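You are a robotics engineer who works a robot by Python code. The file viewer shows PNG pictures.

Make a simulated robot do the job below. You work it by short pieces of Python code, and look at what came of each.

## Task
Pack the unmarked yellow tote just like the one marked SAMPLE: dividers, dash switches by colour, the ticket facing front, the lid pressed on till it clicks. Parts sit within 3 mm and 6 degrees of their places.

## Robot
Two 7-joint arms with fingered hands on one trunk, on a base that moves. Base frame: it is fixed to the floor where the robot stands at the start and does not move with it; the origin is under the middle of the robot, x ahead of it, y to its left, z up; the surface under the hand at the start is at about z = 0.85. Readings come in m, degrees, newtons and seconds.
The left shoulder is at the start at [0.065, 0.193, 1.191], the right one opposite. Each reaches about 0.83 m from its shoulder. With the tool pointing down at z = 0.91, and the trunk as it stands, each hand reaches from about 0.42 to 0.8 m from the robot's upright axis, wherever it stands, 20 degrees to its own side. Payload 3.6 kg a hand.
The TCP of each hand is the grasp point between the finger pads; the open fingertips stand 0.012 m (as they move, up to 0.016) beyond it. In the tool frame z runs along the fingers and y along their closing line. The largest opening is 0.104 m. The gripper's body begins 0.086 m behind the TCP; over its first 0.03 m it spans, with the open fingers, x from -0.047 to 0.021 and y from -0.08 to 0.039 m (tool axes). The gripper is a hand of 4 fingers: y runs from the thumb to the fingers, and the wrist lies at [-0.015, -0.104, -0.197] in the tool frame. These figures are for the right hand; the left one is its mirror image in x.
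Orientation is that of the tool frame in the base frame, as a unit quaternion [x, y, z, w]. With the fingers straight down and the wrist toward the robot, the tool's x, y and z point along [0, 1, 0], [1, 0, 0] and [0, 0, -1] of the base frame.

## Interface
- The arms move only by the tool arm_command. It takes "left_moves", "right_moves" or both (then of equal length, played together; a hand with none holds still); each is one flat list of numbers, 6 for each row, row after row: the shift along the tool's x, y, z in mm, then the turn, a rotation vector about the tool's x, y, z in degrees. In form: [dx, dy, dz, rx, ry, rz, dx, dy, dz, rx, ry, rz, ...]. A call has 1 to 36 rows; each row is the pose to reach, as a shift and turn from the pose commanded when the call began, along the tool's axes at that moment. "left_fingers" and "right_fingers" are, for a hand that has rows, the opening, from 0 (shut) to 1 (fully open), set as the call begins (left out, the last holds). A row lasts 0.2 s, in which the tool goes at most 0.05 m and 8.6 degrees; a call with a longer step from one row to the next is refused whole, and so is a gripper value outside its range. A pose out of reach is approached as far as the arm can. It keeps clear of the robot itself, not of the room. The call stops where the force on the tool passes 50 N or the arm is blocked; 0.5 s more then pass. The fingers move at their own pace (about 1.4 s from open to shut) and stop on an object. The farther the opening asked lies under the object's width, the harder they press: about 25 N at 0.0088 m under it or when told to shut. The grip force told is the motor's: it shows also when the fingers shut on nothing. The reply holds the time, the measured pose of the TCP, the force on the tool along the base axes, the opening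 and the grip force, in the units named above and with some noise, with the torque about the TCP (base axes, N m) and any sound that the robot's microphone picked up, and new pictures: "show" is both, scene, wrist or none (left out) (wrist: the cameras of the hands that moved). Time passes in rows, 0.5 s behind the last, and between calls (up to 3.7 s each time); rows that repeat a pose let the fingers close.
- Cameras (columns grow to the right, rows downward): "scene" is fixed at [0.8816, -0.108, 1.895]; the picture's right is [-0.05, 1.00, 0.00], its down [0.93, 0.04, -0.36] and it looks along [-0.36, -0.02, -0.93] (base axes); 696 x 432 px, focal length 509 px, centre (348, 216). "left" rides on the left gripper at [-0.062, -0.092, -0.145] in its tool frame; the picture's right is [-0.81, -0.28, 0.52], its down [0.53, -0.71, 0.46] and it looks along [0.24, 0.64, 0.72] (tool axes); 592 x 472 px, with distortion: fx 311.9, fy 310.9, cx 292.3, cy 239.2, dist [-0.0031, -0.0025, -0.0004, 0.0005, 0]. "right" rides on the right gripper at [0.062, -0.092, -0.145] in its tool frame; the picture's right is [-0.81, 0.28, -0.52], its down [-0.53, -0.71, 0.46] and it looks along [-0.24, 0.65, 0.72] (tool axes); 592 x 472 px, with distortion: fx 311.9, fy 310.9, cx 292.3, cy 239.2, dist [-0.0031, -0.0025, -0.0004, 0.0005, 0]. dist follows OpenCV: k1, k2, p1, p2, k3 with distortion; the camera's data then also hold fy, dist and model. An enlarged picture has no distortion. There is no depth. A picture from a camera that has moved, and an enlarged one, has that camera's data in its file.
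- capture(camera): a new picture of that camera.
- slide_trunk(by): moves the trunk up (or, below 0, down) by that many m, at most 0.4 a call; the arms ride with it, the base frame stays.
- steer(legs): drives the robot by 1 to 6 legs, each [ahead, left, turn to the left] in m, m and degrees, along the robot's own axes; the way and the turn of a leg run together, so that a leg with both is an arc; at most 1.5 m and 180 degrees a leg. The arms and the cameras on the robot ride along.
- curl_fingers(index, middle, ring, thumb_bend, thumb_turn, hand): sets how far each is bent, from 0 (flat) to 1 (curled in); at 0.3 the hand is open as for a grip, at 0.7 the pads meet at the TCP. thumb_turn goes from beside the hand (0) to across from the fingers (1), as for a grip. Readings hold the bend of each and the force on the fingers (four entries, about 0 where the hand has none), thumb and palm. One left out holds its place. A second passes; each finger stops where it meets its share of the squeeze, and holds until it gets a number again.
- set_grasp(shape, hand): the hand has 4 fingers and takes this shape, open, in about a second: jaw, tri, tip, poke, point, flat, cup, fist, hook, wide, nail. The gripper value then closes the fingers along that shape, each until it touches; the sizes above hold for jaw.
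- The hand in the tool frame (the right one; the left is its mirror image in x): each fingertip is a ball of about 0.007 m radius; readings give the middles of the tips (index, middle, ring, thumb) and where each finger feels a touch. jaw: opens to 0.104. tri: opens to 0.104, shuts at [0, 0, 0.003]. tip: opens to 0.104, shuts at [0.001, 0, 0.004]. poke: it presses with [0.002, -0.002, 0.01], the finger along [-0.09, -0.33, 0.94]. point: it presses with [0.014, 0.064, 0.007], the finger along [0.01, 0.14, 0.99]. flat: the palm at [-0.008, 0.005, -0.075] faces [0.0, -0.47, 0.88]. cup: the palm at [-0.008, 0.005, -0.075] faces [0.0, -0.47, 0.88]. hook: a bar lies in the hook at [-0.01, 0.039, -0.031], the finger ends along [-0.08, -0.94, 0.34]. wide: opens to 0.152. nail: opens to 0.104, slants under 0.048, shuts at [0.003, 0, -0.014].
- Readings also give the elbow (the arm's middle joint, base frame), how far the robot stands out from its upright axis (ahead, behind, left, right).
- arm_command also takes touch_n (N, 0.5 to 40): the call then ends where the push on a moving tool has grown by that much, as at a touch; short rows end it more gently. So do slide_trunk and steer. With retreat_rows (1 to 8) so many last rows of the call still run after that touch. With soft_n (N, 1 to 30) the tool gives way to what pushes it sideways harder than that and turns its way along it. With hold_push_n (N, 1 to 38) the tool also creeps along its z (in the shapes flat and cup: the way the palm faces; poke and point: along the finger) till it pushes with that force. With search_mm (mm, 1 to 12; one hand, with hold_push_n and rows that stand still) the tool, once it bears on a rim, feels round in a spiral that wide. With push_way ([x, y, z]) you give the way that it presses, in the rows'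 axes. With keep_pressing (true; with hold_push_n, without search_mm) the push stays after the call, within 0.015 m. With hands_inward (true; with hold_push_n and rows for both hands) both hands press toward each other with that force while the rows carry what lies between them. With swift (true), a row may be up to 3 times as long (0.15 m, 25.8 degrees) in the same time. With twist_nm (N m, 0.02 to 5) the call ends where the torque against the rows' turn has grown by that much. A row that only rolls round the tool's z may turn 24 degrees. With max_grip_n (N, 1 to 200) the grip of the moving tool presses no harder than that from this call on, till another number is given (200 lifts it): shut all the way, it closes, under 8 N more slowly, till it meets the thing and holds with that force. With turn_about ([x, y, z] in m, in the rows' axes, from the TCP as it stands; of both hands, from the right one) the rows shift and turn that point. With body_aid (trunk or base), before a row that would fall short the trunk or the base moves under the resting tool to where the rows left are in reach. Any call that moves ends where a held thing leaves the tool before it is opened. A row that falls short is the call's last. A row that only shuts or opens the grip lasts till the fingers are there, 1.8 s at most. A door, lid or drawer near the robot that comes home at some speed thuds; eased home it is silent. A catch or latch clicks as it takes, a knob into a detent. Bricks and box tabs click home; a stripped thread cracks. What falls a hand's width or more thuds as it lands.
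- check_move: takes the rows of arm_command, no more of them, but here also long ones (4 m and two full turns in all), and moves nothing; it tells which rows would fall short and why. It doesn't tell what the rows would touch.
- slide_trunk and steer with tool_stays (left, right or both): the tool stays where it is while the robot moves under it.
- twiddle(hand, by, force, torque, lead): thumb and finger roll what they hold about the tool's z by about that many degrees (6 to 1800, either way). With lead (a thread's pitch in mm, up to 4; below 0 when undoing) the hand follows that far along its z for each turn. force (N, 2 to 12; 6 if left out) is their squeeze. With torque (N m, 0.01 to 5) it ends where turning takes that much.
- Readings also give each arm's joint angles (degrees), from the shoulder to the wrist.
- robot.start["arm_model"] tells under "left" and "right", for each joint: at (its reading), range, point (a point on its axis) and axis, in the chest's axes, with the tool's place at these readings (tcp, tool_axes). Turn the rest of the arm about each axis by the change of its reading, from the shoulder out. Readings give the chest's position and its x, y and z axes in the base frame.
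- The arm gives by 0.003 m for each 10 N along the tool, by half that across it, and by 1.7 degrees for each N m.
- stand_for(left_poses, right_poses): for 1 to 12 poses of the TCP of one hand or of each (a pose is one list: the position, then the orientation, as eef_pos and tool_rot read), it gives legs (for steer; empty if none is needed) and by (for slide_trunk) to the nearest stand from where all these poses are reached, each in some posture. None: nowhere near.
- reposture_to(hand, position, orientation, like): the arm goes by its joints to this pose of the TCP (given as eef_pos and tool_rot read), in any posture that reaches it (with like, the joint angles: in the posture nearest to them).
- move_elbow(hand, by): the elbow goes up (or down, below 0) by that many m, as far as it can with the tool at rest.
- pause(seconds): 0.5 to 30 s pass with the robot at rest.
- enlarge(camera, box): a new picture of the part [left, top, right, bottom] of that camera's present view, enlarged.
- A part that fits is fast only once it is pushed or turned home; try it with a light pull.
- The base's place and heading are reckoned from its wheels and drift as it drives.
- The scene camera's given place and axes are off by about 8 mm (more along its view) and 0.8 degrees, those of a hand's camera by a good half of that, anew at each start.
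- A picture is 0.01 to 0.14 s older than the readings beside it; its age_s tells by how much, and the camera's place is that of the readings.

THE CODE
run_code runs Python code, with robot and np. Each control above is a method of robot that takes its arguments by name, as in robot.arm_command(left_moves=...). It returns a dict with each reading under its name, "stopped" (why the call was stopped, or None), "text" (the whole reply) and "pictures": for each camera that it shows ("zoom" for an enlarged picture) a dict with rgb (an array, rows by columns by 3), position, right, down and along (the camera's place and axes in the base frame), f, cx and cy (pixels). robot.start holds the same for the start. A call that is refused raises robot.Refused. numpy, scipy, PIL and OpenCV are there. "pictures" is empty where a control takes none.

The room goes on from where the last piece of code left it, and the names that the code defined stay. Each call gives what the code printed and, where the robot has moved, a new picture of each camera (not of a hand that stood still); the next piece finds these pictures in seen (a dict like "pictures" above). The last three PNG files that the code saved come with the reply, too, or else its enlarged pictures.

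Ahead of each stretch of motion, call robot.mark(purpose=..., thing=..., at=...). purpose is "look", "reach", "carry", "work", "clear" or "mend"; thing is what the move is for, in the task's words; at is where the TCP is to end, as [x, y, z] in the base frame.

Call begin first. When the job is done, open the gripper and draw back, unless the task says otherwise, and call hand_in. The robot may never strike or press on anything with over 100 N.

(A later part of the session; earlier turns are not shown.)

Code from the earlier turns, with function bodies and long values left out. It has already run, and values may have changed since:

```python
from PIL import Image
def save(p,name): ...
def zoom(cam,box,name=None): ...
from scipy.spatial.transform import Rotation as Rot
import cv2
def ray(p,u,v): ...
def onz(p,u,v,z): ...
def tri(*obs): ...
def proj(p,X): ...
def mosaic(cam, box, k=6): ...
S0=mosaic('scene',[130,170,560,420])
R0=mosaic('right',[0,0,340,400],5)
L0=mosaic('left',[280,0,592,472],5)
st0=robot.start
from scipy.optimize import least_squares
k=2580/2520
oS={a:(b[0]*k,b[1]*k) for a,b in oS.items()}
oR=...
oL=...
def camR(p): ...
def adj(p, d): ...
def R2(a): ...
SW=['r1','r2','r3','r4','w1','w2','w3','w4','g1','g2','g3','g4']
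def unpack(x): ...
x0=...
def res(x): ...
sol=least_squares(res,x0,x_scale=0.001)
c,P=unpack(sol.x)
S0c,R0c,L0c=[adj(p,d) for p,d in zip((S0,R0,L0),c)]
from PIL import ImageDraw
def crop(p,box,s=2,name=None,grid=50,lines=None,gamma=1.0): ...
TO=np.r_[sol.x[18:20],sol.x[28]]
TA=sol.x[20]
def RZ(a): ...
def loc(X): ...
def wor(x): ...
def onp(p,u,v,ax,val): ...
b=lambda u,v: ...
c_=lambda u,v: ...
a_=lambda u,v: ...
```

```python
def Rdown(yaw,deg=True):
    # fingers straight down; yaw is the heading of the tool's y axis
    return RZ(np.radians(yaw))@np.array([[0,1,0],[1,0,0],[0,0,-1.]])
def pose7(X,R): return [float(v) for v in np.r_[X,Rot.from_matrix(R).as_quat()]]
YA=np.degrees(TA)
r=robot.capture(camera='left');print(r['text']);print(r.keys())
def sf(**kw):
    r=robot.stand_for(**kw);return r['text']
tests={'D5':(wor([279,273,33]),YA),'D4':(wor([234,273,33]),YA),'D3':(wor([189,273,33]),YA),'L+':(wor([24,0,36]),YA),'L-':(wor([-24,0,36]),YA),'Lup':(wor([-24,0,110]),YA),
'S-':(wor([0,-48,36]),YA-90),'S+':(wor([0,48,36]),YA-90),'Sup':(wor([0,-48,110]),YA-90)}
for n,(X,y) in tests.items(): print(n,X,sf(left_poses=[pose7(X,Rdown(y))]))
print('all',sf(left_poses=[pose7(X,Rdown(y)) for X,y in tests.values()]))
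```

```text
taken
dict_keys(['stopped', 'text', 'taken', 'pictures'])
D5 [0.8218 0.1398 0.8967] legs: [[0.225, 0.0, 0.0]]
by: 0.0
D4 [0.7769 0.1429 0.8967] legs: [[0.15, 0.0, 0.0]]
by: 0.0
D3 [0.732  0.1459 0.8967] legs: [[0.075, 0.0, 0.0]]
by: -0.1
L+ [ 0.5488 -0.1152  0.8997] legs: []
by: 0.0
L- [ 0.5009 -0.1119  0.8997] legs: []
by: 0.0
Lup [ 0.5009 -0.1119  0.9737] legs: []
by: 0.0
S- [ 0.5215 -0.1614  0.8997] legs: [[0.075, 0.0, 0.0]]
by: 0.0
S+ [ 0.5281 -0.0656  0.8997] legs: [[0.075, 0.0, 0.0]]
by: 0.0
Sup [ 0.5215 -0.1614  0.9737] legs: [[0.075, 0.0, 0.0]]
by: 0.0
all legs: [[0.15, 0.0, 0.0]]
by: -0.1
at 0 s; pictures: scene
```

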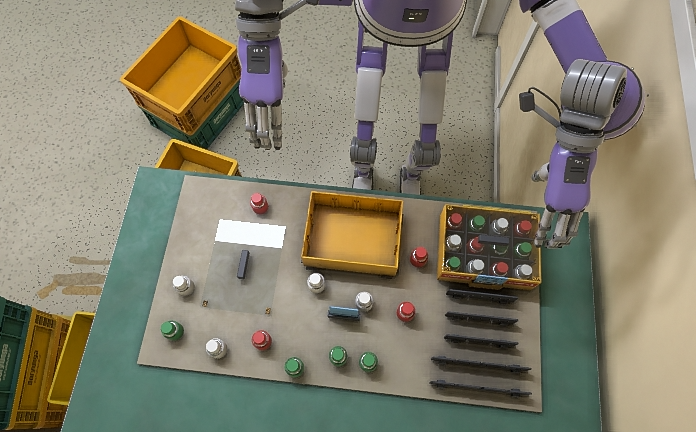

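```python
AM=robot.start['arm_model']
def fk(hand,q,chest):
    m=AM[hand];R=np.eye(3);t=np.zeros(3);pts=[];axs=[]
    for i in range(7):
        a=np.array(m['axis'][i]);a/=np.linalg.norm(a);p=np.array(m['point'][i])
        pts.append(R@p+t);axs.append(R@a)
        Ri=cv2.Rodrigues(a*np.radians(q[i]-m['at'][i]))[0]
        t=R@(p-Ri@p)+t;R=R@Ri
    cp,cR=chest
    Rt=np.array(m['tool_axes']).T
    return cp+cR@(R@np.array(m['tcp'])+t),cR@R@Rt,np.array(pts)@cR.T+cp,np.array(axs)@cR.T
def chest_of(r): return np.array(r['chest position']),np.array(r['chest axes']).T
C0=chest_of(st0)
for h in ('left','right'): print(fk(h,st0[h+'_joint angles'],C0)[:3])
def ik(hand,X,R,chest,q0,it=60,ns=0.1):
    rg=np.array(AM[hand]['range']);q=np.array(q0,float);mid=rg.mean(1);hw=(rg[:,1]-rg[:,0])/2
    for k_ in range(it):
        p,Rc,pts,axs=fk(hand,q,chest)
        e=np.r_[X-p,0.3*cv2.Rodrigues(R@Rc.T)[0].ravel()]
        J=np.vstack([np.cross(axs,p-pts).T,0.3*axs.T])
        u=(q-mid)/hw;g=-np.sign(u)*np.abs(u)**5*(ns if k_<it-8 else 0)
        free=np.ones(7)
        for _ in range(2):
            Jf=J*free;Jp=Jf.T@np.linalg.inv(Jf@Jf.T+2e-4*np.eye(6))
            dq=Jp@e+(np.eye(7)-Jp@Jf)@(g*free)
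            free=free*~(((q>=rg[:,1]-1e-6)&(dq>0))|((q<=rg[:,0]+1e-6)&(dq<0)))
        dq*=min(1,0.3/max(1e-9,np.abs(dq).max()))
        q=np.clip(q+np.degrees(dq),rg[:,0],rg[:,1])
    p,Rc,pts,axs=fk(hand,q,chest)
    err=np.linalg.norm(np.r_[X-p,0.3*cv2.Rodrigues(R@Rc.T)[0].ravel()])
    return q,err,np.minimum(q-rg[:,0],rg[:,1]-q),pts[3]
Sf=robot.capture(camera='scene')['pictures']['scene'];Sfc=adj(Sf,c[0])
for uv in [(497,100),(497,195),(503,195)]: print('floor',onz(Sfc,*uv,0))
for uv in [(590,213),(602,425),(139,167),(350,189)]: print('table',loc(onz(Sfc,*uv,.855)),onz(Sfc,*uv,.855))
zoom('scene',[440,0,696,230],'a')
```

```text
(array([0.5432, 0.1985, 1.1129]), array([[-0.0001,  1.    , -0.0016],
       [ 1.    ,  0.    , -0.0003],
       [-0.0002, -0.0016, -1.    ]]), array([[0.0659, 0.1245, 1.191 ],
       [0.0659, 0.1925, 1.191 ],
       [0.1353, 0.2435, 1.1541],
       [0.3154, 0.3521, 1.0884],
       [0.3731, 0.3155, 1.1568],
       [0.4392, 0.2136, 1.3104],
       [0.4722, 0.2136, 1.2664]]))
(array([ 0.4157, -0.2496,  1.1734]), array([[ 0.0001,  1.    , -0.0005],
       [ 1.    , -0.0001,  0.001 ],
       [ 0.001 , -0.0005, -1.    ]]), array([[ 0.0659, -0.1247,  1.191 ],
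       [ 0.0659, -0.1927,  1.191 ],
       [ 0.0684, -0.2754,  1.2347],
       [ 0.1002, -0.4616,  1.3483],
       [ 0.1792, -0.4093,  1.3675],
       [ 0.3114, -0.2648,  1.3706],
       [ 0.3445, -0.2648,  1.3267]]))
floor [-0.4467  0.4849  0.    ]
floor [0.0135 0.4573 0.    ]
floor [0.0124 0.4817 0.    ]
table [-121.9265  515.5875   -8.7367] [0.4384 0.4092 0.855 ]
table [316.7336 513.0152  -8.7367] [0.8758 0.3767 0.855 ]
table [-120.2196 -511.6213   -8.7367] [ 0.3699 -0.6157  0.855 ]
table [-119.8504  -20.5057   -8.7367] [ 0.4038 -0.1258  0.855 ]
a (432, 696, 3) {'position': array([ 0.8816, -0.108 ,  1.895 ]), 'right': array([-0.0453,  0.999 ,  0.    ]), 'down': array([ 0.931 ,  0.0422, -0.3627]), 'along': array([-0.3623, -0.0164, -0.9319]), 'f': 955.9, 'cx': 42.4, 'cy': 405.7, 'age_s': 0.063}
at 0 s; pictures: a.png
```

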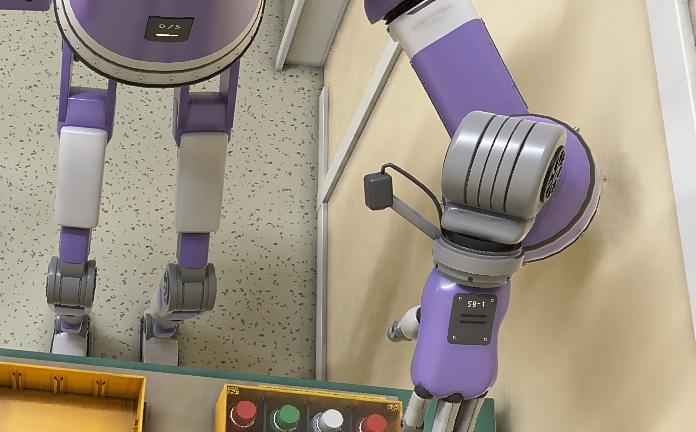

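```python
rng=np.random.default_rng(0)
def ikbest(hand,X,R,chest,n=6,q0=None):
    rg=np.array(AM[hand]['range']);out=[]
    seeds=[st0['left_joint angles'] if hand=='left' else st0['right_joint angles']] if q0 is None else [q0]
    seeds+=[rg[:,0]+(rg[:,1]-rg[:,0])*rng.uniform(.15,.85,7) for _ in range(n)]
    for s in seeds:
        q,e,m,el=ik(hand,X,R,chest,s,it=50);out.append((e>0.002,-m.min() if e<=0.002 else e,q,e,m,el))
    out.sort(key=lambda o:o[:2]);return out
def shifted(ch,bx,by,ba=0):
    return np.array([bx,by,0])+RZ(np.radians(ba))@ch[0],RZ(np.radians(ba))@ch[1]
tests.update({'D1':(wor([99,225,35]),YA),'D2':(wor([144,273,35]),YA)})
np.set_printoptions(precision=2)
for st in [(0.15,-0.08,-4),(0.2,-0.05,-4)]:
    ch=shifted(C0,*st);print(st)
    for n,(X,y) in tests.items():
        q,e,m,el=ik('left',X,Rdown(y),ch,st0['left_joint angles'],it=80)
        print(' ',n,q.round(0),'err %.1f'%(e*1000),'marg %.0f'%m.min(),el)
def tostand(X,R,st):
    Rb=RZ(np.radians(st[2]));return pose7(Rb.T@(X-[st[0],st[1],0]),Rb.T@R)
rt={n:(P[n]-[0,0,.004],YA) for n in SW}
rt.update({'tk':(wor([167,0,68]),YA),'pocket':(wor([-77,0,80]),YA),'pocketup':(wor([-77,0,130]),YA),'lid':(wor([88,-221,18]),YA+90),'lid2':(wor([0,0,80]),YA),'c--':(wor([-48,-72,55]),YA+45),'c--up':(wor([-48,-72,125]),YA+45),'c-+':(wor([-48,72,55]),YA+45),'c++':(wor([48,72,55]),YA+45),'c-0':(wor([-48,24,55]),YA+80)})
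for st in [(0.15,-0.08,-4),(0.15,-0.05,-4),(0.12,-0.05,-4),(0.18,-0.06,-4)]:
    print(st,'L',sf(left_poses=[tostand(X,Rdown(y),st) for X,y in tests.values()]).replace('\n',' '))
    print('   R1',sf(right_poses=[tostand(X,Rdown(y),st) for X,y in list(rt.values())[:12]]).replace('\n',' '),'R2',sf(right_poses=[tostand(X,Rdown(y),st) for X,y in list(rt.values())[12:]]).replace('\n',' '))
np.set_printoptions(precision=4)
```

```text
(0.15, -0.08, -4)
  D5 [ 75.  36. -37.  78.  39. -70.  22.] err 0.0 marg 45 [0.45 0.26 1.04]
  D4 [ 69.  43. -36.  92.  39. -73.  29.] err 0.0 marg 42 [0.42 0.29 1.03]
  D3 [ 63.  49. -35. 104.  40. -75.  34.] err 0.0 marg 40 [0.39 0.32 1.03]
  L+ [  92.   24.  -88.  129.   30. -104.   96.] err 0.0 marg 11 [0.51 0.19 1.07]
  L- [ 106.   20. -104.  137.   38. -103.  117.] err 0.0 marg 7 [0.53 0.16 1.13]
  Lup [ 127.   18. -103.  140.   58.  -96.  123.] err 0.0 marg 4 [0.53 0.16 1.24]
  S- [ 78.  27. -65. 116.  69. -72. -14.] err 0.0 marg 28 [0.47 0.21 1.02]
  S+ [ 70.  43. -54. 122.  78. -73. -25.] err 0.0 marg 22 [0.42 0.29 1.03]
  Sup [ 90.  28. -65. 119.  79. -74.  -7.] err 0.0 marg 25 [0.5  0.21 1.08]
  D1 [ 55.  56. -38. 127.  35. -81.  51.] err 0.0 marg 17 [0.36 0.35 1.04]
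  D2 [ 56.  55. -32. 115.  40. -75.  40.] err 0.0 marg 29 [0.36 0.35 1.04]
(0.2, -0.05, -4)
  D5 [ 70.  41. -40.  94.  37. -75.  33.] err 0.0 marg 40 [0.48 0.31 1.03]
  D4 [ 65.  47. -39. 106.  37. -77.  39.] err 0.0 marg 38 [0.45 0.34 1.03]
  D3 [ 59.  53. -37. 117.  37. -78.  45.] err 0.0 marg 27 [0.43 0.36 1.03]
  L+ [ 109.   12. -106.  132.   42. -102.  121.] err 0.0 marg 12 [0.59 0.15 1.15]
  L- [ 114.    5. -111.  137.   47. -104.  135.] err 0.0 marg 7 [0.59 0.11 1.17]
  Lup [ 132.    4. -104.  141.   65.  -97.  138.] err 0.0 marg 3 [0.58 0.11 1.27]
  S- [ 78.  23. -70. 122.  62. -73.  -3.] err 0.0 marg 22 [0.52 0.22 1.01]
  S+ [ 69.  40. -59. 131.  70. -73. -14.] err 0.0 marg 13 [0.48 0.31 1.02]
  Sup [ 92.  23. -70. 125.  73. -73.   6.] err 0.0 marg 19 [0.56 0.22 1.08]
  D1 [ 55.  57. -44. 137.  30. -87.  61.] err 0.0 marg 7 [0.41 0.38 1.04]
  D2 [ 52.  58. -34. 127.  36. -79.  50.] err 0.0 marg 17 [0.4  0.39 1.04]
(0.15, -0.08, -4) L legs: [] by: -0.1
   R1 legs: [[0.075, 0.075, 0.0], [0.0, 0.0, 15.0]] by: 0.1 R2 legs: [[0.0, 0.0, -15.0]] by: 0.0
(0.15, -0.05, -4) L legs: [] by: -0.1
   R1 legs: [[0.15, 0.075, 0.0]] by: 0.1 R2 legs: [[0.0, -0.15, 0.0]] by: 0.0
(0.12, -0.05, -4) L legs: [[0.075, 0.0, 0.0]] by: 0.0
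   R1 legs: [[0.15, 0.075, 0.0]] by: 0.1 R2 legs: [[0.0, -0.075, 0.0]] by: 0.0
(0.18, -0.06, -4) L legs: [] by: 0.0
   R1 legs: [[0.075, 0.075, 0.0]] by: 0.1 R2 legs: [[-0.075, -0.075, 0.0]] by: 0.0
at 0 s; pictures: scene
```

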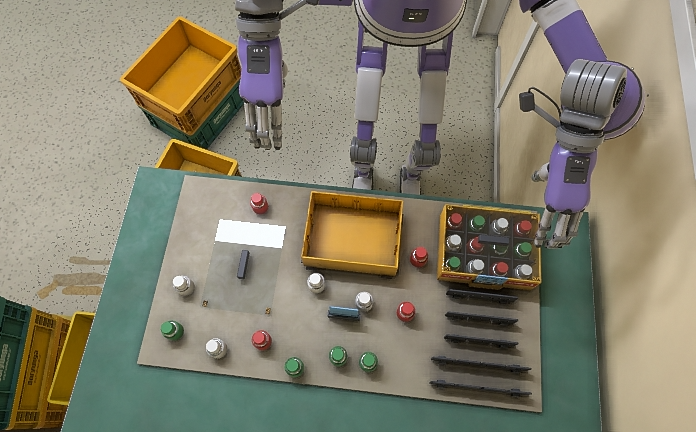

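```python
last=dict(st0)
def cur(h,r=None):
    r=r or last
    return np.array(r[h+'_eef_pos']),Rot.from_quat(r[h+'_tool_rot']).as_matrix()
def rel(p0,R0_,X,R):
    return [float(v) for v in np.r_[1000*R0_.T@(np.asarray(X)-p0),np.degrees(Rot.from_matrix(R0_.T@R).as_rotvec())]]
def chk(h,poses):
    p0,R0_=cur(h);rows=sum([rel(p0,R0_,X,R) for X,R in poses],[])
    return robot.check_move(**{h+'_moves':rows})
np.set_printoptions(precision=2)
for n in ['D5','D4','D3','L+','L-','S-']:
    X,y=tests[n];q,e,m,el=ik('left',X,Rdown(y),C0,st0['left_joint angles'],it=80)
    print(n,q.round(0),'err %.1f'%(e*1000),el)
    print('   ',chk('left',[(X+[0,0,.08],Rdown(y)),(X,Rdown(y))])['text'].replace('\n',' | '))
np.set_printoptions(precision=4)
```

```text
D5 [104.   1. -61.   9.  55. -43.   6.] err 52.8 [0.37 0.17 1.14]
    left hand would fall short: row 1, 2 (row 1: the arm is stretched; short by 0.057 m and 1.0 degrees; no clear posture reaches the last pose from here; it does with the base 0.1 m ahead and 0.0 to the left and the trunk moved by -0.15; with body_aid the robot looks for a place from which the rows are in reach) | left fingertips at the last pose, as now bent (base frame): [[0.879, 0.131, 0.895], [0.882, 0.148, 0.894], [0.884, 0.165, 0.898], [0.763, 0.145, 0.896]]
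D4 [105.  -1. -56.   5.  53. -45.   2.] err 14.4 [0.38 0.16 1.15]
    left hand would fall short: row 1, 2 (row 1: the arm is stretched; short by 0.007 m and 0.0 degrees; the last pose is in reach with the trunk moved by -0.05 m; with body_aid the robot looks for a place from which the rows are in reach) | left fingertips at the last pose, as now bent (base frame): [[0.835, 0.134, 0.895], [0.837, 0.151, 0.894], [0.839, 0.168, 0.898], [0.718, 0.148, 0.896]]
D3 [ 90.  14. -45.  48.  34. -62.  18.] err 0.0 [0.35 0.25 1.07]
    every row is in reach | left fingertips at the last pose, as now bent (base frame): [[0.79, 0.137, 0.895], [0.792, 0.154, 0.894], [0.794, 0.171, 0.898], [0.673, 0.151, 0.896]]
L+ [ 90.   3. -75.  84.  28. -87.  70.] err 0.0 [0.35 0.18 1.06]
    every row is in reach | left fingertips at the last pose, as now bent (base frame): [[0.607, -0.125, 0.898], [0.609, -0.108, 0.897], [0.611, -0.091, 0.901], [0.49, -0.111, 0.899]]
L- [ 90.   5. -79.  96.  28. -93.  77.] err 0.0 [0.35 0.19 1.06]
    every row is in reach | left fingertips at the last pose, as now bent (base frame): [[0.559, -0.121, 0.898], [0.561, -0.104, 0.897], [0.563, -0.088, 0.901], [0.442, -0.108, 0.899]]
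S- [ 92.  -1. -66.  61.  82. -69. -43.] err 0.0 [0.36 0.16 1.08]
    every row is in reach | left fingertips at the last pose, as now bent (base frame): [[0.512, -0.218, 0.898], [0.529, -0.221, 0.897], [0.546, -0.223, 0.901], [0.526, -0.102, 0.899]]
at 0 s; pictures: scene
```

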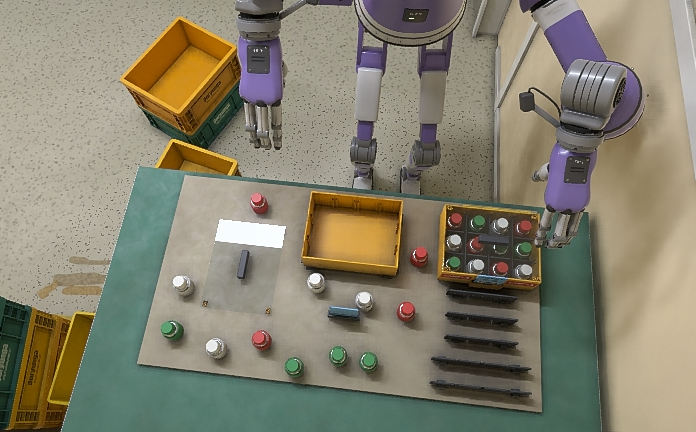

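```python
def Rt(yaw,rx=0,ry=0): return Rdown(yaw)@Rot.from_euler('yx',[ry,rx],degrees=True).as_matrix()
Ls={'D5':(wor([279,273,33]),Rt(YA)),'D5up':(wor([279,273,100]),Rt(YA)),'L-':(wor([-24,0,36]),Rt(YA)),'Lup':(wor([-24,0,110]),Rt(YA)),'S-':(wor([0,-48,36]),Rt(YA-90)),'D1':(wor([99,225,35]),Rt(YA)),'D1t':(wor([99,225,35]),Rt(YA,15)),'D1tup':(wor([99,225,120]),Rt(YA,15))}
Rs={'g2':(P['g2'],Rt(30)),'g1':(P['g1'],Rt(20)),'w4':(P['w4'],Rt(20)),'r1':(P['r1'],Rt(45)),'g3':(P['g3'],Rt(30)),'c--':(wor([-48,-72,125]),Rt(YA+45)),'c0-':(wor([0,-72,125]),Rt(YA)),'c-0':(wor([-48,-24,125]),Rt(YA+80)),'lid':(wor([88,-221,18]),Rt(YA+90)),'lid2':(wor([0,0,100]),Rt(YA)),'pk':(wor([-77,0,80]),Rt(YA)),'pkup':(wor([-77,0,120]),Rt(YA)),'pk30':(wor([-77,0,80]),Rt(YA,0,30)),'pkup30':(wor([-77,0,120]),Rt(YA,0,30))}
qn=[70,40,-40,100,40,-80,35]
for st in [(0.09,-0.06,-4),(0.11,-0.06,-4),(0.11,-0.10,-4),(0.13,-0.08,-4)]:
    ch=shifted(C0,*st);s=''
    for n,(X,R) in Ls.items():
        q,e,m,el=ik('left',X,R,ch,qn,it=60);s+=' %s:%s'%(n,'%.0f(j%d,y%.2f)'%(m.min(),m.argmin()+1,el[1]) if e<.002 else 'X%.0f'%(e*1000))
    s+='\n   R'
    for n,(X,R) in Rs.items():
        o=ikbest('right',X,R,ch,n=0,q0=[70,40,40,100,-40,80,-35])[0];s+=' %s:%s'%(n,'%.0f(j%d)'%(o[4].min(),o[4].argmin()+1) if o[3]<.002 else 'X%.0f'%(o[3]*1000))
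    print(st,s)
print(ikbest('right',*Rs['g3'],ch,n=10)[0][2],Rt(0,15)[:,2],Rt(0,0,30)[:,2])
```

```text
(0.09, -0.06, -4)  D5:50(j2,y0.23) D5up:45(j6,y0.24) L-:7(j6,y0.19) Lup:16(j4,y0.19) S-:43(j4,y0.20) D1:31(j4,y0.34) D1t:30(j6,y0.32) D1tup:26(j6,y0.33)
   R g2:X45 g1:X71 w4:X40 r1:X19 g3:0(j7) c--:4(j4) c0-:8(j4) c-0:X43 lid:X154 lid2:15(j4) pk:2(j4) pkup:1(j4) pk30:X24 pkup30:X34
(0.11, -0.06, -4)  D5:50(j6,y0.25) D5up:43(j6,y0.26) L-:6(j6,y0.19) Lup:13(j4,y0.18) S-:39(j4,y0.21) D1:26(j4,y0.35) D1t:30(j6,y0.33) D1tup:25(j6,y0.34)
   R g2:X31 g1:X64 w4:X33 r1:10(j4) g3:6(j7) c--:0(j4) c0-:4(j4) c-0:X21 lid:X150 lid2:11(j4) pk:X7 pkup:X11 pk30:X40 pkup30:X51
(0.11, -0.1, -4)  D5:51(j6,y0.23) D5up:44(j6,y0.24) L-:6(j6,y0.19) Lup:7(j4,y0.18) S-:35(j4,y0.20) D1:26(j4,y0.33) D1t:32(j6,y0.31) D1tup:26(j6,y0.32)
   R g2:X11 g1:X43 w4:X11 r1:0(j7) g3:9(j7) c--:0(j4) c0-:7(j4) c-0:X5 lid:X131 lid2:15(j4) pk:4(j4) pkup:3(j4) pk30:X29 pkup30:X39
(0.13, -0.08, -4)  D5:49(j6,y0.26) D5up:42(j6,y0.27) L-:8(j6,y0.18) Lup:7(j4,y0.17) S-:32(j4,y0.21) D1:22(j4,y0.35) D1t:30(j6,y0.33) D1tup:25(j6,y0.34)
   R g2:X5 g1:X45 w4:X10 r1:4(j4) g3:13(j7) c--:X17 c0-:1(j4) c-0:X5 lid:X137 lid2:9(j4) pk:X8 pkup:X12 pk30:X52 pkup30:X62
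[ 120.8005   18.7618 -113.6782   71.3163   85.6831  -35.7135   25.7903] [-0.2588  0.     -0.9659] [ 0.     0.5   -0.866]
at 0 s; pictures: none, as the robot has not moved
```

```python
for st in [(0.09,-0.06,-4),(0.11,-0.08,-4)]:
    ch=shifted(C0,*st)
    for q0 in (qn,st0['right_joint angles']):
        s=''
        for n,(X,R) in Rs.items():
            q,e,m,el=ik('right',X,R,ch,q0,it=100);s+=' %s:%s'%(n,'%.0f(j%d)'%(m.min(),m.argmin()+1) if e<.002 else 'X%.0f'%(e*1000))
            if n in('g2','lid','lid2','pk'): s+=str(q.round(0))
        print(st,s)
```

```text
(0.09, -0.06, -4)  g2:38(j2)[ 96.  15. -50.  43.  62. -61. -17.] g1:46(j4) w4:49(j4) r1:14(j4) g3:35(j2) c--:4(j4) c0-:8(j4) c-0:18(j4) lid:34(j6)[ 81.  49. -53.  75. 102. -81. -74.] lid2:15(j4)[114.  31. -94. 129.  49. -93.  99.] pk:2(j4)[ 118.   26. -104.  142.   48.  -98.  117.] pkup:1(j4) pk30:X24 pkup30:X34
(0.09, -0.06, -4)  g2:X49[ -66.  147.   78.   70.  -94.   36. -172.] g1:X61 w4:X35 r1:14(j4) g3:X138 c--:4(j4) c0-:7(j2) c-0:X42 lid:X16[ -39.  147.   12.   78. -164.  -51. -124.] lid2:X12[ -66.  147.   86.  131. -131.   93.  -81.] pk:X20[ -66.  147.   80.  144. -135.   96.  -69.] pkup:X36 pk30:X24 pkup30:X34
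(0.11, -0.08, -4)  g2:41(j2)[ 93.  18. -53.  55.  60. -62.  -8.] g1:51(j6) w4:51(j6) r1:8(j4) g3:37(j2) c--:0(j4) c0-:5(j4) c-0:13(j4) lid:36(j6)[ 78.  51. -52.  83. 101. -79. -69.] lid2:13(j4)[118.  26. -98. 131.  51. -94. 106.] pk:1(j4)[ 121.   19. -107.  143.   51.  -99.  126.] pkup:0(j4) pk30:X36 pkup30:X46
(0.11, -0.08, -4)  g2:X40[ -66.  147.   79.   72.  -94.   37. -171.] g1:X54 w4:X18 r1:8(j4) g3:X139 c--:0(j4) c0-:3(j2) c-0:X13 lid:X14[ -36.  147.   11.   85. -164.  -45. -124.] lid2:X153[ -66.  147.  102.  134. -137.  104.  -89.] pk:X41[ -66.  147.   80.  144. -134.   94.  -69.] pkup:X42 pk30:X36 pkup30:X46
at 0 s; pictures: none, as the robot has not moved
```

```python
def chk_st(h,poses,st):
    Rb=RZ(np.radians(st[2]))
    return chk(h,[(Rb.T@(X-[st[0],st[1],0]),Rb.T@R) for X,R in poses])['text'].split('\n')[0][:400]
for st in [(0.09,-0.08,0),(0.08,-0.06,0)]:
    print(st)
    print(chk_st('left',[(wor([279,273,100]),Rt(YA)),(wor([279,273,33]),Rt(YA)),(wor([279,273,110]),Rt(YA)),(wor([100,50,120]),Rt(YA)),(wor([-24,0,110]),Rt(YA)),(wor([-24,0,35]),Rt(YA)),(wor([-24,0,110]),Rt(YA)),(wor([189,273,100]),Rt(YA))],st))
    print(chk_st('left',[(wor([189,273,100]),Rt(YA)),(wor([189,273,33]),Rt(YA)),(wor([189,273,110]),Rt(YA)),(wor([100,50,120]),Rt(YA-50)),(wor([0,-48,110]),Rt(YA-90)),(wor([0,-48,35]),Rt(YA-90)),(wor([0,-48,110]),Rt(YA-90)),(wor([99,225,110]),Rt(YA,15)),(wor([99,225,35]),Rt(YA,15)),(wor([99,225,125]),Rt(YA,15)),(wor([-48,48,110]),Rt(YA-90,15)),(wor([-48,48,35]),Rt(YA-90,15))],st))
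zoom('scene',[525,190,605,260],'a')
zoom('scene',[230,90,300,160],'b')
```

```text
(0.09, -0.08, 0)
every row is in reach
every row is in reach
(0.08, -0.06, 0)
every row is in reach
every row is in reach
a (432, 696, 3) {'position': array([ 0.8816, -0.108 ,  1.895 ]), 'right': array([-0.0453,  0.999 ,  0.    ]), 'down': array([ 0.931 ,  0.0422, -0.3627]), 'along': array([-0.3623, -0.0164, -0.9319]), 'f': 3140.9, 'cx': -991.2, 'cy': 160.5, 'age_s': 0.063}
b (432, 696, 3) {'position': array([ 0.8816, -0.108 ,  1.895 ]), 'right': array([-0.0453,  0.999 ,  0.    ]), 'down': array([ 0.931 ,  0.0422, -0.3627]), 'along': array([-0.3623, -0.0164, -0.9319]), 'f': 3140.9, 'cx': 860.2, 'cy': 777.6, 'age_s': 0.063}
at 0 s; pictures: scene, a.png, b.png
```

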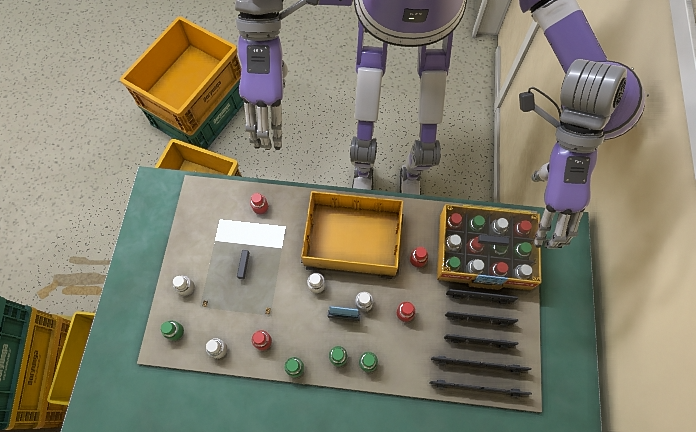

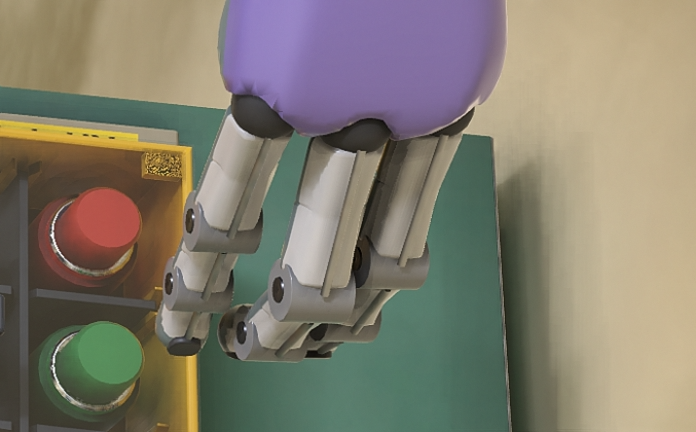

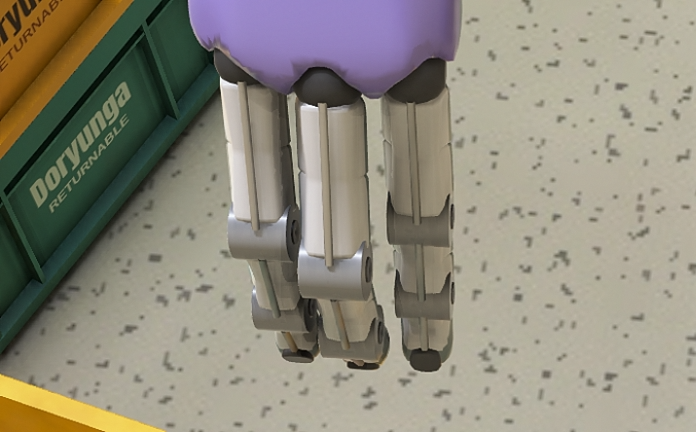

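```python
def brief(r,hs=('left','right')):
    print('t',r.get('time_s'),'stopped:',r['stopped'])
    for h in hs:
        if h+'_eef_pos' not in r: continue
        p,R=cur(h,r)
        yaw=np.degrees(np.arctan2(R[1,1],R[0,1]))
        print(h,p,'yaw %.2f'%yaw,'z',R[:,2].round(3),'F',r[h+'_force'],'T',r[h+'_ft_torque'],'gap',r[h+'_finger_gap'],'gripF',r[h+'_finger_force'],'q',np.round(r[h+'_joint angles']).astype(int).tolist(),'elb',r[h+'_elbow'])
    known=set(st0.keys())
    for k_,v in r.items():
        if k_ not in known: print('  ',k_,v)
def upd(r):
    global last
    last={**last,**{a:b for a,b in r.items() if a not in('pictures',)}};return r
robot.mark(purpose='reach',thing='long divider',at=[0.633,0.118,1.113])
r=upd(robot.steer(legs=[[0.09,-0.08,0]]))
print(r['text'])
```

```text
time_s: 1.7
left_eef_pos: [0.6325, 0.1174, 1.1137]
left_tool_rot: [0.708, 0.707, 0.0, 0.0]
left_force: [-0.3, -1.4, -0.1]
left_ft_torque: [0.02, 0.02, -0.02]
left_finger_gap: 0.1036
left_finger_force: 0.0
left_shape: jaw
left_bend: [0.3, 0.3, 0.3, 0.3, 0.97]
left_finger forces: [0.0, 0.1, 0.0, 0.1, 0.0, 0.0]
left_fingertips: [[-0.0061, 0.0579, 0.0024], [0.011, 0.0591, 0.0046], [0.0279, 0.0605, 0.001], [0.0006, -0.059, 0.0019]]
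left_joint angles: [88.2, 33.0, -25.1, 110.0, 43.8, -115.1, 35.1]
left_elbow: [0.4055, 0.2734, 1.0907]
right_eef_pos: [0.5046, -0.3303, 1.1745]
right_tool_rot: [0.707, 0.708, 0.0, 0.0]
right_force: [-0.5, 0.2, -0.3]
right_ft_torque: [-0.01, 0.0, -0.01]
right_finger_gap: 0.1036
right_finger_force: 0.0
right_shape: jaw
right_bend: [0.3, 0.3, 0.3, 0.3, 0.97]
right_finger forces: [0.0, 0.0, 0.1, 0.0, 0.0, 0.1]
right_fingertips: [[0.006, 0.0579, 0.0022], [-0.0111, 0.0589, 0.0042], [-0.0278, 0.0586, 0.0], [-0.0002, -0.0587, 0.0027]]
right_joint angles: [22.9, 117.9, 30.3, 128.8, -81.1, 66.8, -126.6]
right_elbow: [0.1898, -0.542, 1.3492]
trunk travel left (down, up): [-0.423, 0.113]
robot x, y, heading: [0.0877, -0.0757, -0.1]
stands out: [0.619, 0.26, 0.427, 0.539]
chest position: [0.1377, -0.0808, 1.1999]
chest axes: [[0.8972, 0.0006, -0.4416], [-0.0004, 1.0, 0.0005], [0.4416, -0.0002, 0.8972]]
at 2 s; pictures: scene, right, left
```

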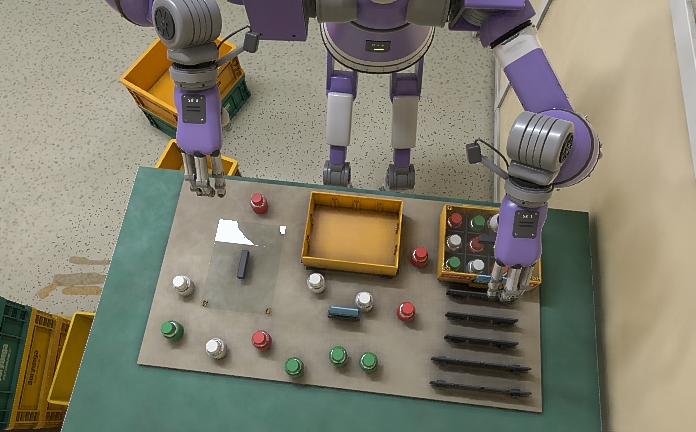

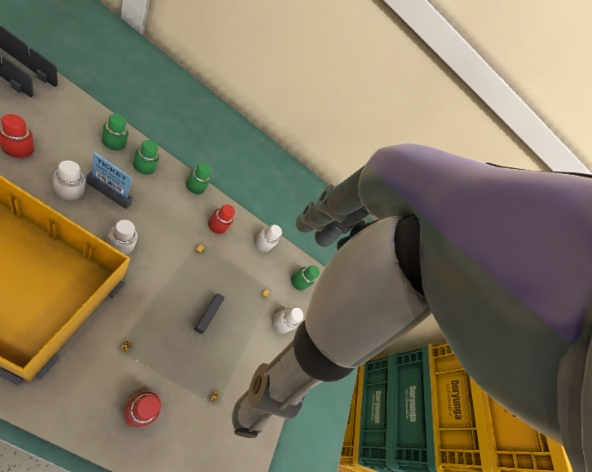

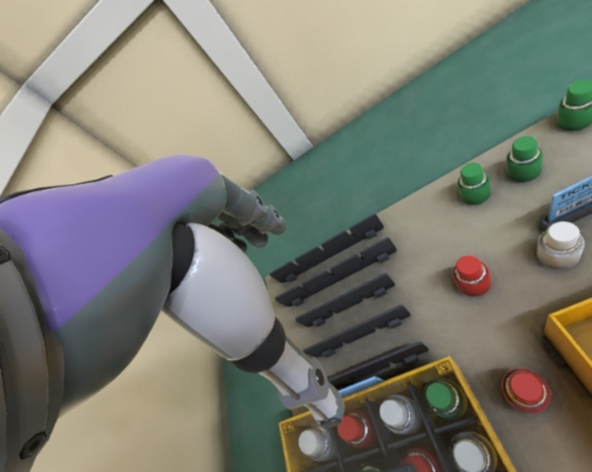

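```python
def mosaic(cam,box=None,k=3):
    W,H=(696,432) if cam=='scene' else (592,472)
    box=box or [0,0,W,H]
    l,t,r,b=[int(v) for v in box];l=max(l,0);t=max(t,0);r=min(r,W);b=min(b,H)
    tw,th=int(W/k)+8,int(H/k)+7
    nx=max(1,int(np.ceil((r-l-6)/(tw-6))));ny=max(1,int(np.ceil((b-t-6)/(th-6))))
    f0,cx0,cy0=(508.9,348,216) if cam=='scene' else (311.9,292.3,239.2)
    out=np.zeros(((b-t)*k,(r-l)*k,3),np.uint8);wt=np.zeros(out.shape[:2],np.float32)
    F=f0*k;CX=(cx0-l)*k;CY=(cy0-t)*k
    for x0 in (np.linspace(l,r-tw,nx) if nx>1 else [(l+r-tw)/2]):
        for y0 in (np.linspace(t,b-th,ny) if ny>1 else [(t+b-th)/2]):
            x0=int(min(max(0,x0),W-tw));y0=int(min(max(0,y0),H-th))
            p=robot.enlarge(camera=cam,box=[x0,y0,x0+tw,y0+th])['pictures']['zoom']
            # cx, cy count from the picture's corner; arrays count from the first pixel's middle
            s=F/p['f'];M=np.array([[s,0,CX-s*(p['cx']-.5)],[0,s,CY-s*(p['cy']-.5)]])
            im=cv2.warpAffine(np.asarray(p['rgb']).astype(np.uint8),M,out.shape[1::-1],flags=cv2.INTER_LINEAR)
            h,w=p['rgb'].shape[:2]
            ww=np.minimum.outer(np.minimum(np.arange(h),np.arange(h)[::-1]),np.minimum(np.arange(w),np.arange(w)[::-1])).astype(np.float32)
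            ww=cv2.warpAffine(ww,M,out.shape[1::-1])
            m=ww>wt;out[m]=im[m];wt[m]=ww[m]
    q={a:np.array(p[a]) for a in ('position','right','down','along')};q.update(rgb=out,f=F,cx=CX,cy=CY,cam=cam,epoch=EPOCH,gone=set(GONE))
    if cam!='scene': q['tool']=cur(cam);q['tips']=np.array(last[cam+'_fingertips'])
    return q
EPOCH=1;GONE=set()
L1=mosaic('left',[250,60,592,472],4);R1=mosaic('right',[0,20,340,440],4)
for p,cam in((S0,'scene'),(R0,'right'),(L0,'left')):
    p.update(cam=cam,epoch=0,gone=set());p['cx']-=0.5;p['cy']-=0.5
L0['tool']=cur('left',st0);R0['tool']=cur('right',st0)
for p in (L0,L1,R0,R1):
    t,R=p['tool'];print(p['cam'],R.T@(p['position']-t),Rot.from_matrix(R.T@camR(p)).as_rotvec(degrees=True))

# ---------- edge model (local frame, mm) ----------
G=dict(ox=TO[0]*1000,oy=TO[1]*1000,oz=TO[2]*1000,oa=np.degrees(TA),a=73.,b=97.,H=65.,rr=1.,sx=-2.,sy=281.8,sa=0.1,
 rb=17.5,rc=11.5,hs=52.6,rk=1.,dh=40.,dt=1.5,LL=93.,LS=69.,bx1=306.5,by1=397.,bx0=-108.,by0=-397.,ba=0.)
for n in SW: G[n+'x'],G[n+'y']=loc(P[n])[:2]
for i,x in enumerate([99.,144.,189.,234.,279.]): G['D%dx'%(i+1)]=x;G['D%dy'%(i+1)]=273.;G['D%da'%(i+1)]=0.
for cam,d in zip(('scene','right','left'),c):
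    for i in range(6): G[cam+str(i)]=d[i]*(1000 if i<3 else 57.296)
for e in (0,2): G['e%dx'%e]=G['e%dy'%e]=G['e%da'%e]=0.
def gframe(G): return np.array([G['ox'],G['oy'],G['oz']])/1000,RZ(np.radians(G['oa']))
def loc(X,g=None): o,R=gframe(g or G);return (np.asarray(X)-o)@R*1000
def wor(x,g=None): o,R=gframe(g or G);return o+np.asarray(x,float)@R.T/1000
def lcam(p,G):
    # the picture's camera in the local frame (mm)
    cam=p['cam'];d=np.array([G[cam+str(i)] for i in range(6)])
    if 'M' not in p: p['M']=camR(p)
    M=p['M'];pos=p['position']+M@d[:3]/1000;M=M@cv2.Rodrigues(np.radians(d[3:]))[0]
    if cam!='scene':
        if p['epoch']!=1:
            e=p['epoch'];Re=cv2.Rodrigues(np.array([0,0,np.radians(G['e%da'%e])]))[0];pos=Re@pos+np.array([G['e%dx'%e],G['e%dy'%e],0])/1000;M=Re@M
        n=np.array([G.get(p.get('id','_')+str(i),0.) for i in range(6)])
        pos=pos+n[:3]/1000;M=cv2.Rodrigues(np.radians(n[3:]))[0]@M
    o,R=gframe(G);M=R.T@M
    return dict(position=(pos-o)@R*1000,right=M[:,0],down=M[:,1],along=M[:,2],f=p['f'],cx=p['cx'],cy=p['cy'],rgb=p['rgb'])
def seg(A,B,n): s=np.linspace(0,1,n)[:,None];A=np.array(A,float);B=np.array(B,float);return A+(B-A)*s,np.tile((B-A)/np.linalg.norm(B-A),(n,1))
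def rz2(a): a=np.radians(a);return np.array([[np.cos(a),-np.sin(a),0],[np.sin(a),np.cos(a),0],[0,0,1]])
def rounded(X,T,C,r,inside):
    v=X-C;n=np.cross(v,T);n/=np.linalg.norm(n,axis=1)[:,None]
    n*=np.sign(np.sum(n*(X-inside),1))[:,None];return X+r*n
def box_edges(C,C0_,ctr,yaw,a,b,H,rr,n=14,z0=0):
    R=rz2(yaw);Cl=(C-ctr)@R;Cl0=(C0_-ctr)@R;X=[];T=[]
    h=[a,b]
    face={(ax,s):s*Cl0[ax]>h[ax] for ax in(0,1) for s in(1,-1)}
    for (ax,s),vis in face.items():
        A=np.zeros(3);B=np.zeros(3);o=1-ax;A[o]=-h[o]+6;B[o]=h[o]-6
        if abs(s*Cl0[ax]-h[ax])<12: continue
        if vis: A[ax]=B[ax]=s*h[ax];A[2]=B[2]=z0;x,t=seg(A,B,n//2)
        else:
            A[ax]=B[ax]=s*(h[ax]-rr);A[2]=B[2]=H-rr;x,t=seg(A,B,n);x=rounded(x,t,Cl,rr,np.array([0,0,H/2]))
        X.append(x);T.append(t)
    for s0 in(1,-1):
        for s1 in(1,-1):
            if face[0,s0]!=face[1,s1]:
                x,t=seg([s0*a,s1*b,z0+10],[s0*a,s1*b,H-6],5);X.append(x);T.append(t)
    return np.vstack(X)@R.T+ctr,np.vstack(T)@R.T
def sw_edges(C,ctr,G):
    v=C-ctr;ph=np.arctan2(v[1],v[0]);dist=np.hypot(v[0],v[1]);X=[];T=[]
    th=ph+np.pi+np.radians(np.linspace(-80,80,9));e=np.c_[np.cos(th),np.sin(th),0*th];t=np.c_[-np.sin(th),np.cos(th),0*th]
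    x=ctr+e*(G['rc']-G['rk'])+[0,0,G['hs']-G['rk']];X.append(rounded(x,t,C,G['rk'],ctr+[0,0,G['hs']-8]));T.append(t)
    X.append(ctr-e*G['rb']);T.append(t)
    for s in(1,-1):
        a=ph+s*np.arccos(min(1,G['rb']/dist));e=np.array([np.cos(a),np.sin(a),0])*G['rb']
        x,t=seg(ctr+e+[0,0,5],ctr+e+[0,0,26],3);X.append(x);T.append(t)
    return np.vstack(X),np.vstack(T)
def div_edges(Cl0,long,G):
    # in the divider's frame: x across, y along, z up from its foot
    L=G['LL'] if long else G['LS'];t=G['dt'];h=G['dh'];s=np.sign(Cl0[0]);X=[];T=[]
    ys=np.array([-86,-76,-66,-56,-40,-30,-20,-9,9,20,30,40,56,66,76,86.]) if long else np.array([-62,-52,-42,-33,-15,-5,5,15,33,42,52,62.])
    X.append(np.c_[0*ys-s*t,ys,0*ys+h]);T.append(np.tile([0,1.,0],(len(ys),1)))
    if abs(Cl0[0])>25:
        yb=np.array([-86,-50,-30,-10,10,30,50,86.]) if long else np.array([-62,-15,-5,5,15,62.])
        X.append(np.c_[0*yb+s*t,yb,0*yb]);T.append(np.tile([0,1.,0],(len(yb),1)))
        for e in(1,-1):
            xx=-s*t if e*Cl0[1]>L else s*t
            x,tt=seg([xx,e*L,7],[xx,e*L,h-7],5);X.append(x);T.append(tt)
    return np.vstack(X),np.vstack(T)
def model(p,G,C,C0_):
    out={}
    out['T']=box_edges(C,C0_,np.zeros(3),0,G['a'],G['b'],G['H'],G['rr'])
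    out['S']=box_edges(C,C0_,np.array([G['sx'],G['sy'],0]),G['sa'],G['a'],G['b'],G['H'],G['rr'])
    for n in SW:
        if n not in p['gone']: out[n]=sw_edges(C,np.array([G[n+'x'],G[n+'y'],0]),G)
    for i in range(1,6):
        n='D%d'%i
        if n in p['gone']: continue
        ctr=np.array([G[n+'x'],G[n+'y'],0]);R=rz2(G[n+'a']);x,t=div_edges((C0_-ctr)@R,i>3,G);out[n]=(x@R.T+ctr,t@R.T)
    R=rz2(G['ba']);X=[];T=[]
    if C0_[0]<G['bx1']-20: x,t=seg([G['bx1'],-390,0],[G['bx1'],390,0],40);X.append(x);T.append(t)
    if C0_[0]>G['bx0']+20: x,t=seg([G['bx0'],-390,0],[G['bx0'],390,0],30);X.append(x);T.append(t)
    if C0_[1]<G['by1']-20: x,t=seg([-100,G['by1'],0],[300,G['by1'],0],20);X.append(x);T.append(t)
    if C0_[1]>G['by0']+20: x,t=seg([-100,G['by0'],0],[300,G['by0'],0],20);X.append(x);T.append(t)
    out['B']=(np.vstack(X)@R.T,np.vstack(T)@R.T)
    return out
def occluded(X,C,p,G,own):
    s=np.linspace(2.5,160,110);d=C-X;d/=np.linalg.norm(d,axis=1)[:,None];Q=X[:,None]+d[:,None]*s[None,:,None];m=np.zeros(Q.shape[:2],bool);g=1.5
    for n,(cx,cy) in (('T',(0,0)),('S',(G['sx'],G['sy']))):
        if n!=own: m|=(abs(Q[...,0]-cx)<G['a']+g)&(abs(Q[...,1]-cy)<G['b']+g)&(Q[...,2]<G['H']+g)
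    m|=(abs(Q[...,0]-G['sx']-78)<7)&(abs(Q[...,1]-G['sy'])<34)&(Q[...,2]<83)
    m|=(abs(Q[...,0]+78)<7)&(abs(Q[...,1])<34)&(Q[...,2]<(83 if 'tk' in p['gone'] else 36))
    m|=(abs(Q[...,0]-167)<7)&(abs(Q[...,1])<34)&(Q[...,2]<(30 if 'tk' in p['gone'] else 73))
    for n in SW:
        if n!=own and n not in p['gone']:
            r=np.hypot(Q[...,0]-G[n+'x'],Q[...,1]-G[n+'y']);m|=((r<G['rb']+g)&(Q[...,2]<36))|((r<G['rc']+g)&(Q[...,2]<G['hs']+g))
    for i in range(1,6):
        n='D%d'%i
        if n!=own and n not in p['gone']: m|=(abs(Q[...,0]-G[n+'x'])<2.5)&(abs(Q[...,1]-G[n+'y'])<(95 if i>3 else 71))&(Q[...,2]<G['dh']+g)
    return m.any(1)
def cls(rgb,kind):
    r,g,b=rgb[...,0],rgb[...,1],rgb[...,2];mx=rgb.max(-1);mn=rgb.min(-1)
    if kind in'TS': return (r>2.2*b)&(g>.45*r)&(g<.92*r)&(r>50)
    if kind=='r': return (r>1.7*g)&(r>1.7*b)
    if kind=='g': return (g>1.5*r)&(g>1.35*b)
    if kind=='w': return (mn>120)&(b>.85*r)
    if kind=='D': return (mx<125)&(b>=.93*r)&(g<1.15*r+3)
    if kind=='B': return (g>1.15*r)&(g<1.5*b)
    if kind=='k': return (b>1.2*r)&(b>110)
from scipy.ndimage import map_coordinates
def find_edges(p,q,X,T,kind,w,thr=6):
    if 'fl' not in p: p['fl']=cv2.GaussianBlur(p['rgb'].astype(np.float32),(0,0),1.0)
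    im=p['fl'];u=proj(q,X);t=proj(q,X+T*.1)-u;t/=np.linalg.norm(t,axis=1)[:,None];n=np.c_[-t[:,1],t[:,0]]
    s=np.arange(-w-4,w+4.01,.5);H,W=im.shape[:2];prof=0
    for a in(-2,0,2):
        U=u[:,None]+n[:,None]*s[None,:,None]+t[:,None]*a
        prof=prof+np.stack([map_coordinates(im[...,ch],[U[...,1],U[...,0]],order=1) for ch in range(3)],-1)/3
    gr=np.linalg.norm(prof[:,2:]-prof[:,:-2],axis=-1);sg=s[1:-1]
    A=cls(prof,kind);diff=np.zeros_like(gr,bool);diff[:,5:-5]=A[:,12:]!=A[:,:-12]
    sc=gr*diff*np.exp(-.5*(sg/w)**2)*(abs(sg)<=w);pk=np.zeros_like(diff);pk[:,1:-1]=(gr[:,1:-1]>=gr[:,2:])&(gr[:,1:-1]>=gr[:,:-2]);sc*=pk
    i=np.clip(sc.argmax(1),1,len(sg)-2);ii=np.arange(len(i));g0,g1,g2=gr[ii,i-1],gr[ii,i],gr[ii,i+1]
    off=sg[i]+.5*np.clip(.5*(g0-g2)/np.minimum(g0-2*g1+g2,-1e-6),-1,1)
    z=(X-q['position'])@q['along']
    ok=(sc[ii,i]>thr)&(u[:,0]>w+8)&(u[:,0]<W-w-8)&(u[:,1]>w+8)&(u[:,1]<H-w-8)&(z>20)&(prof.max(-1).min(1)>2)
    return u+n*off[:,None],n,ok
def measure(p,G,wmm):
    q=lcam(p,G);C=q['position'];p['C0']=C.copy();p['meas']={}
    for n,(X,T) in model(p,G,C,C).items():
        if n in p.get('skip',()): continue
        z=np.median((X-C)@q['along']);w=float(np.clip(round(wmm*p['f']/max(z,100)),3,60))
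        u,nn,ok=find_edges(p,q,X,T,n[0],w);ok&=~occluded(X,C,p,G,n)
        if ok.sum()>=4: p['meas'][n]=(u[ok],nn[ok],ok)
def resid(p,G,split=False):
    q=lcam(p,G);m=model(p,G,q['position'],p['C0']);r={}
    for n,(u,nn,ok) in p['meas'].items():
        if len(m[n][0])==len(ok): r[n]=np.sum((proj(q,m[n][0][ok])-u)*nn,1)
        else: r[n]=np.zeros(len(u))
    return r if split else np.concatenate(list(r.values()))
def show(p,name,scale=.5,box=None):
    im=p['rgb'].copy();r=resid(p,G,True)
    for n,(u,nn,ok) in p['meas'].items():
        for a,e in zip(u,r[n]): cv2.circle(im,(int(a[0]),int(a[1])),4,(0,255,255) if abs(e)<1.5 else (255,0,255),-1)
    im=Image.fromarray(im)
    if box: im=im.crop(box)
    im.resize((int(im.width*scale),int(im.height*scale)),Image.LANCZOS).save(name)
PICS=[]
def addpic(p,id):
    p['id']=id;PICS.append(p)
    if p['cam']!='scene':
        for i in range(6): G[id+str(i)]=0.
for p,i in((S0,'S0_'),(R0,'R0_'),(L0,'L0_'),(L1,'L1_'),(R1,'R1_')): addpic(p,i)
def priors(G,pics):
    pr={}
    for cam,sd in(('scene',[5,5,10,.5,.5,.5]),('left',[3,3,3,.3,.3,.3]),('right',[3,3,3,.3,.3,.3])):
        for i in range(6): pr[cam+str(i)]=(0,sd[i])
    for p in pics:
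        if p['cam']!='scene':
            for i in range(6): pr[p['id']+str(i)]=(0,.5 if i<3 else .08)
    for e in(0,2): pr['e%dx'%e]=pr['e%dy'%e]=(0,3);pr['e%da'%e]=(0,.4)
    pr['rr']=(1,.5);pr['rk']=(1,.5);pr['dt']=(1.5,.05)
    return pr
def solve(pics,keys,its=4,sig=1.5):
    pr=priors(G,pics)
    for it in range(its):
        Hs=np.zeros((len(keys),)*2);bs=np.zeros(len(keys))
        for p in pics:
            r=resid(p,G);w=1/(1+(r/sig)**2)/sig**2/2;J=np.zeros((len(r),len(keys)))
            for j,k_ in enumerate(keys):
                if '_' in k_ and not k_.startswith(p['id']): continue
                if k_[:-1] in('scene','left','right') and k_[:-1]!=p['cam']: continue
                if (k_[:2] in SW or k_[0]=='D') and '_' not in k_ and k_[:2] not in p['meas']: continue
                g=dict(G);g[k_]+=.01;J[:,j]=(resid(p,g)-r)/.01
            Hs+=J.T@(J*w[:,None]);bs+=J.T@(w*r)
        for j,k_ in enumerate(keys):
            if k_ in pr: Hs[j,j]+=1/pr[k_][1]**2;bs[j]+=(G[k_]-pr[k_][0])/pr[k_][1]**2
            else: Hs[j,j]+=1e-3
        d=np.linalg.solve(Hs,-bs)
        for j,k_ in enumerate(keys): G[k_]+=d[j]
    return dict(zip(keys,np.sqrt(np.diag(np.linalg.inv(Hs)))))
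def stats(pics):
    for p in pics:
        r=resid(p,G);print(p['id'],len(r),'med %.2f'%np.median(abs(r)),'in %.2f'%np.mean(abs(r)<1.5),np.array([G.get(p['id']+str(i),0) for i in range(6)]).round(2))
def locate(p,ws=(5,2.5,1.2)):
    for w in ws: measure(p,G,w);solve([p],[p['id']+str(i) for i in range(6)],3,sig=max(1.5,2*w))
for p in (L1,R1): locate(p)
for w in (2,1.2):
    for p in PICS: measure(p,G,w)
    SD=solve(PICS,[k_ for k_ in G if not k_.startswith('e2')],4,sig=1.5 if w<2 else 3)
stats(PICS)
print({k_:(round(float(G[k_]),2),round(float(SD[k_]),2)) for k_ in SD if '_' not in k_ and k_[:2] not in SW})
show(S0,'a.png',.45);show(L1,'b.png',.5)
```

```text
left [-0.0615 -0.0899 -0.1455] [ -33.4664  -48.1606 -142.5562]
left [-0.063  -0.09   -0.1423] [ -33.4444  -48.2937 -142.5121]
right [ 0.0623 -0.0901 -0.1452] [-33.3309  48.5151 142.4435]
right [ 0.061  -0.0906 -0.1441] [-33.3021  48.2749 142.437 ]
S0_ 405 med 0.23 in 0.95 [0 0 0 0 0 0]
R0_ 316 med 0.37 in 0.97 [-0.24  0.    0.05 -0.03  0.05  0.06]
L0_ 281 med 0.34 in 0.94 [ 0.26 -0.02 -0.74 -0.   -0.04 -0.02]
L1_ 265 med 0.34 in 0.97 [-0.31  0.    0.82  0.02  0.02  0.01]
R1_ 275 med 0.26 in 0.97 [ 0.34 -0.03 -0.18  0.01 -0.06 -0.07]
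{'ox': (526.17, 2.04), 'oy': (-114.28, 2.01), 'oz': (861.31, 4.07), 'oa': (-3.81, 0.2), 'a': (73.44, 0.58), 'b': (97.46, 0.77), 'H': (65.48, 0.69), 'rr': (0.97, 0.49), 'sx': (-1.38, 0.33), 'sy': (283.08, 2.22), 'sa': (-0.01, 0.09), 'rb': (17.76, 0.15), 'rc': (11.76, 0.13), 'hs': (52.1, 0.52), 'rk': (1.41, 0.47), 'dh': (39.31, 0.39), 'dt': (1.5, 0.05), 'LL': (93.8, 0.75), 'LS': (69.84, 0.56), 'bx1': (307.88, 2.43), 'by1': (398.79, 3.14), 'bx0': (-108.84, 0.88), 'by0': (-398.44, 3.15), 'ba': (0.01, 0.07), 'D1x': (99.85, 0.85), 'D1y': (274.67, 2.18), 'D1a': (-0.01, 0.18), 'D2x': (144.82, 1.18), 'D2y': (274.8, 2.17), 'D2a': (-0.02, 0.15), 'D3x': (189.71, 1.52), 'D3y': (274.79, 2.17), 'D3a': (-0.02, 0.16), 'D4x': (234.65, 1.86), 'D4y': (274.72, 2.17), 'D4a': (0.01, 0.12), 'D5x': (279.63, 2.21), 'D5y': (274.74, 2.18), 'D5a': (-0.02, 0.11), 'scene0': (4.13, 2.52), 'scene1': (-5.25, 2.63), 'scene2': (-13.25, 5.85), 'scene3': (-0.01, 0.09), 'scene4': (-0.28, 0.1), 'scene5': (-0.03, 0.18), 'right0': (-0.83, 2.24), 'right1': (0.17, 2.35), 'right2': (5.77, 2.06), 'right3': (-0.05, 0.12), 'right4': (0.31, 0.11), 'right5': (-0.02, 0.14), 'left0': (-0.47, 2.22), 'left1': (-0.31, 2.18), 'left2': (-3.53, 2.16), 'left3': (0.19, 0.12), 'left4': (-0.27, 0.11), 'left5': (0.23, 0.14), 'e0x': (0.56, 0.93), 'e0y': (-0.53, 1.08), 'e0a': (-0.02, 0.07)}
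at 2 s; pictures: a.png, b.png
```

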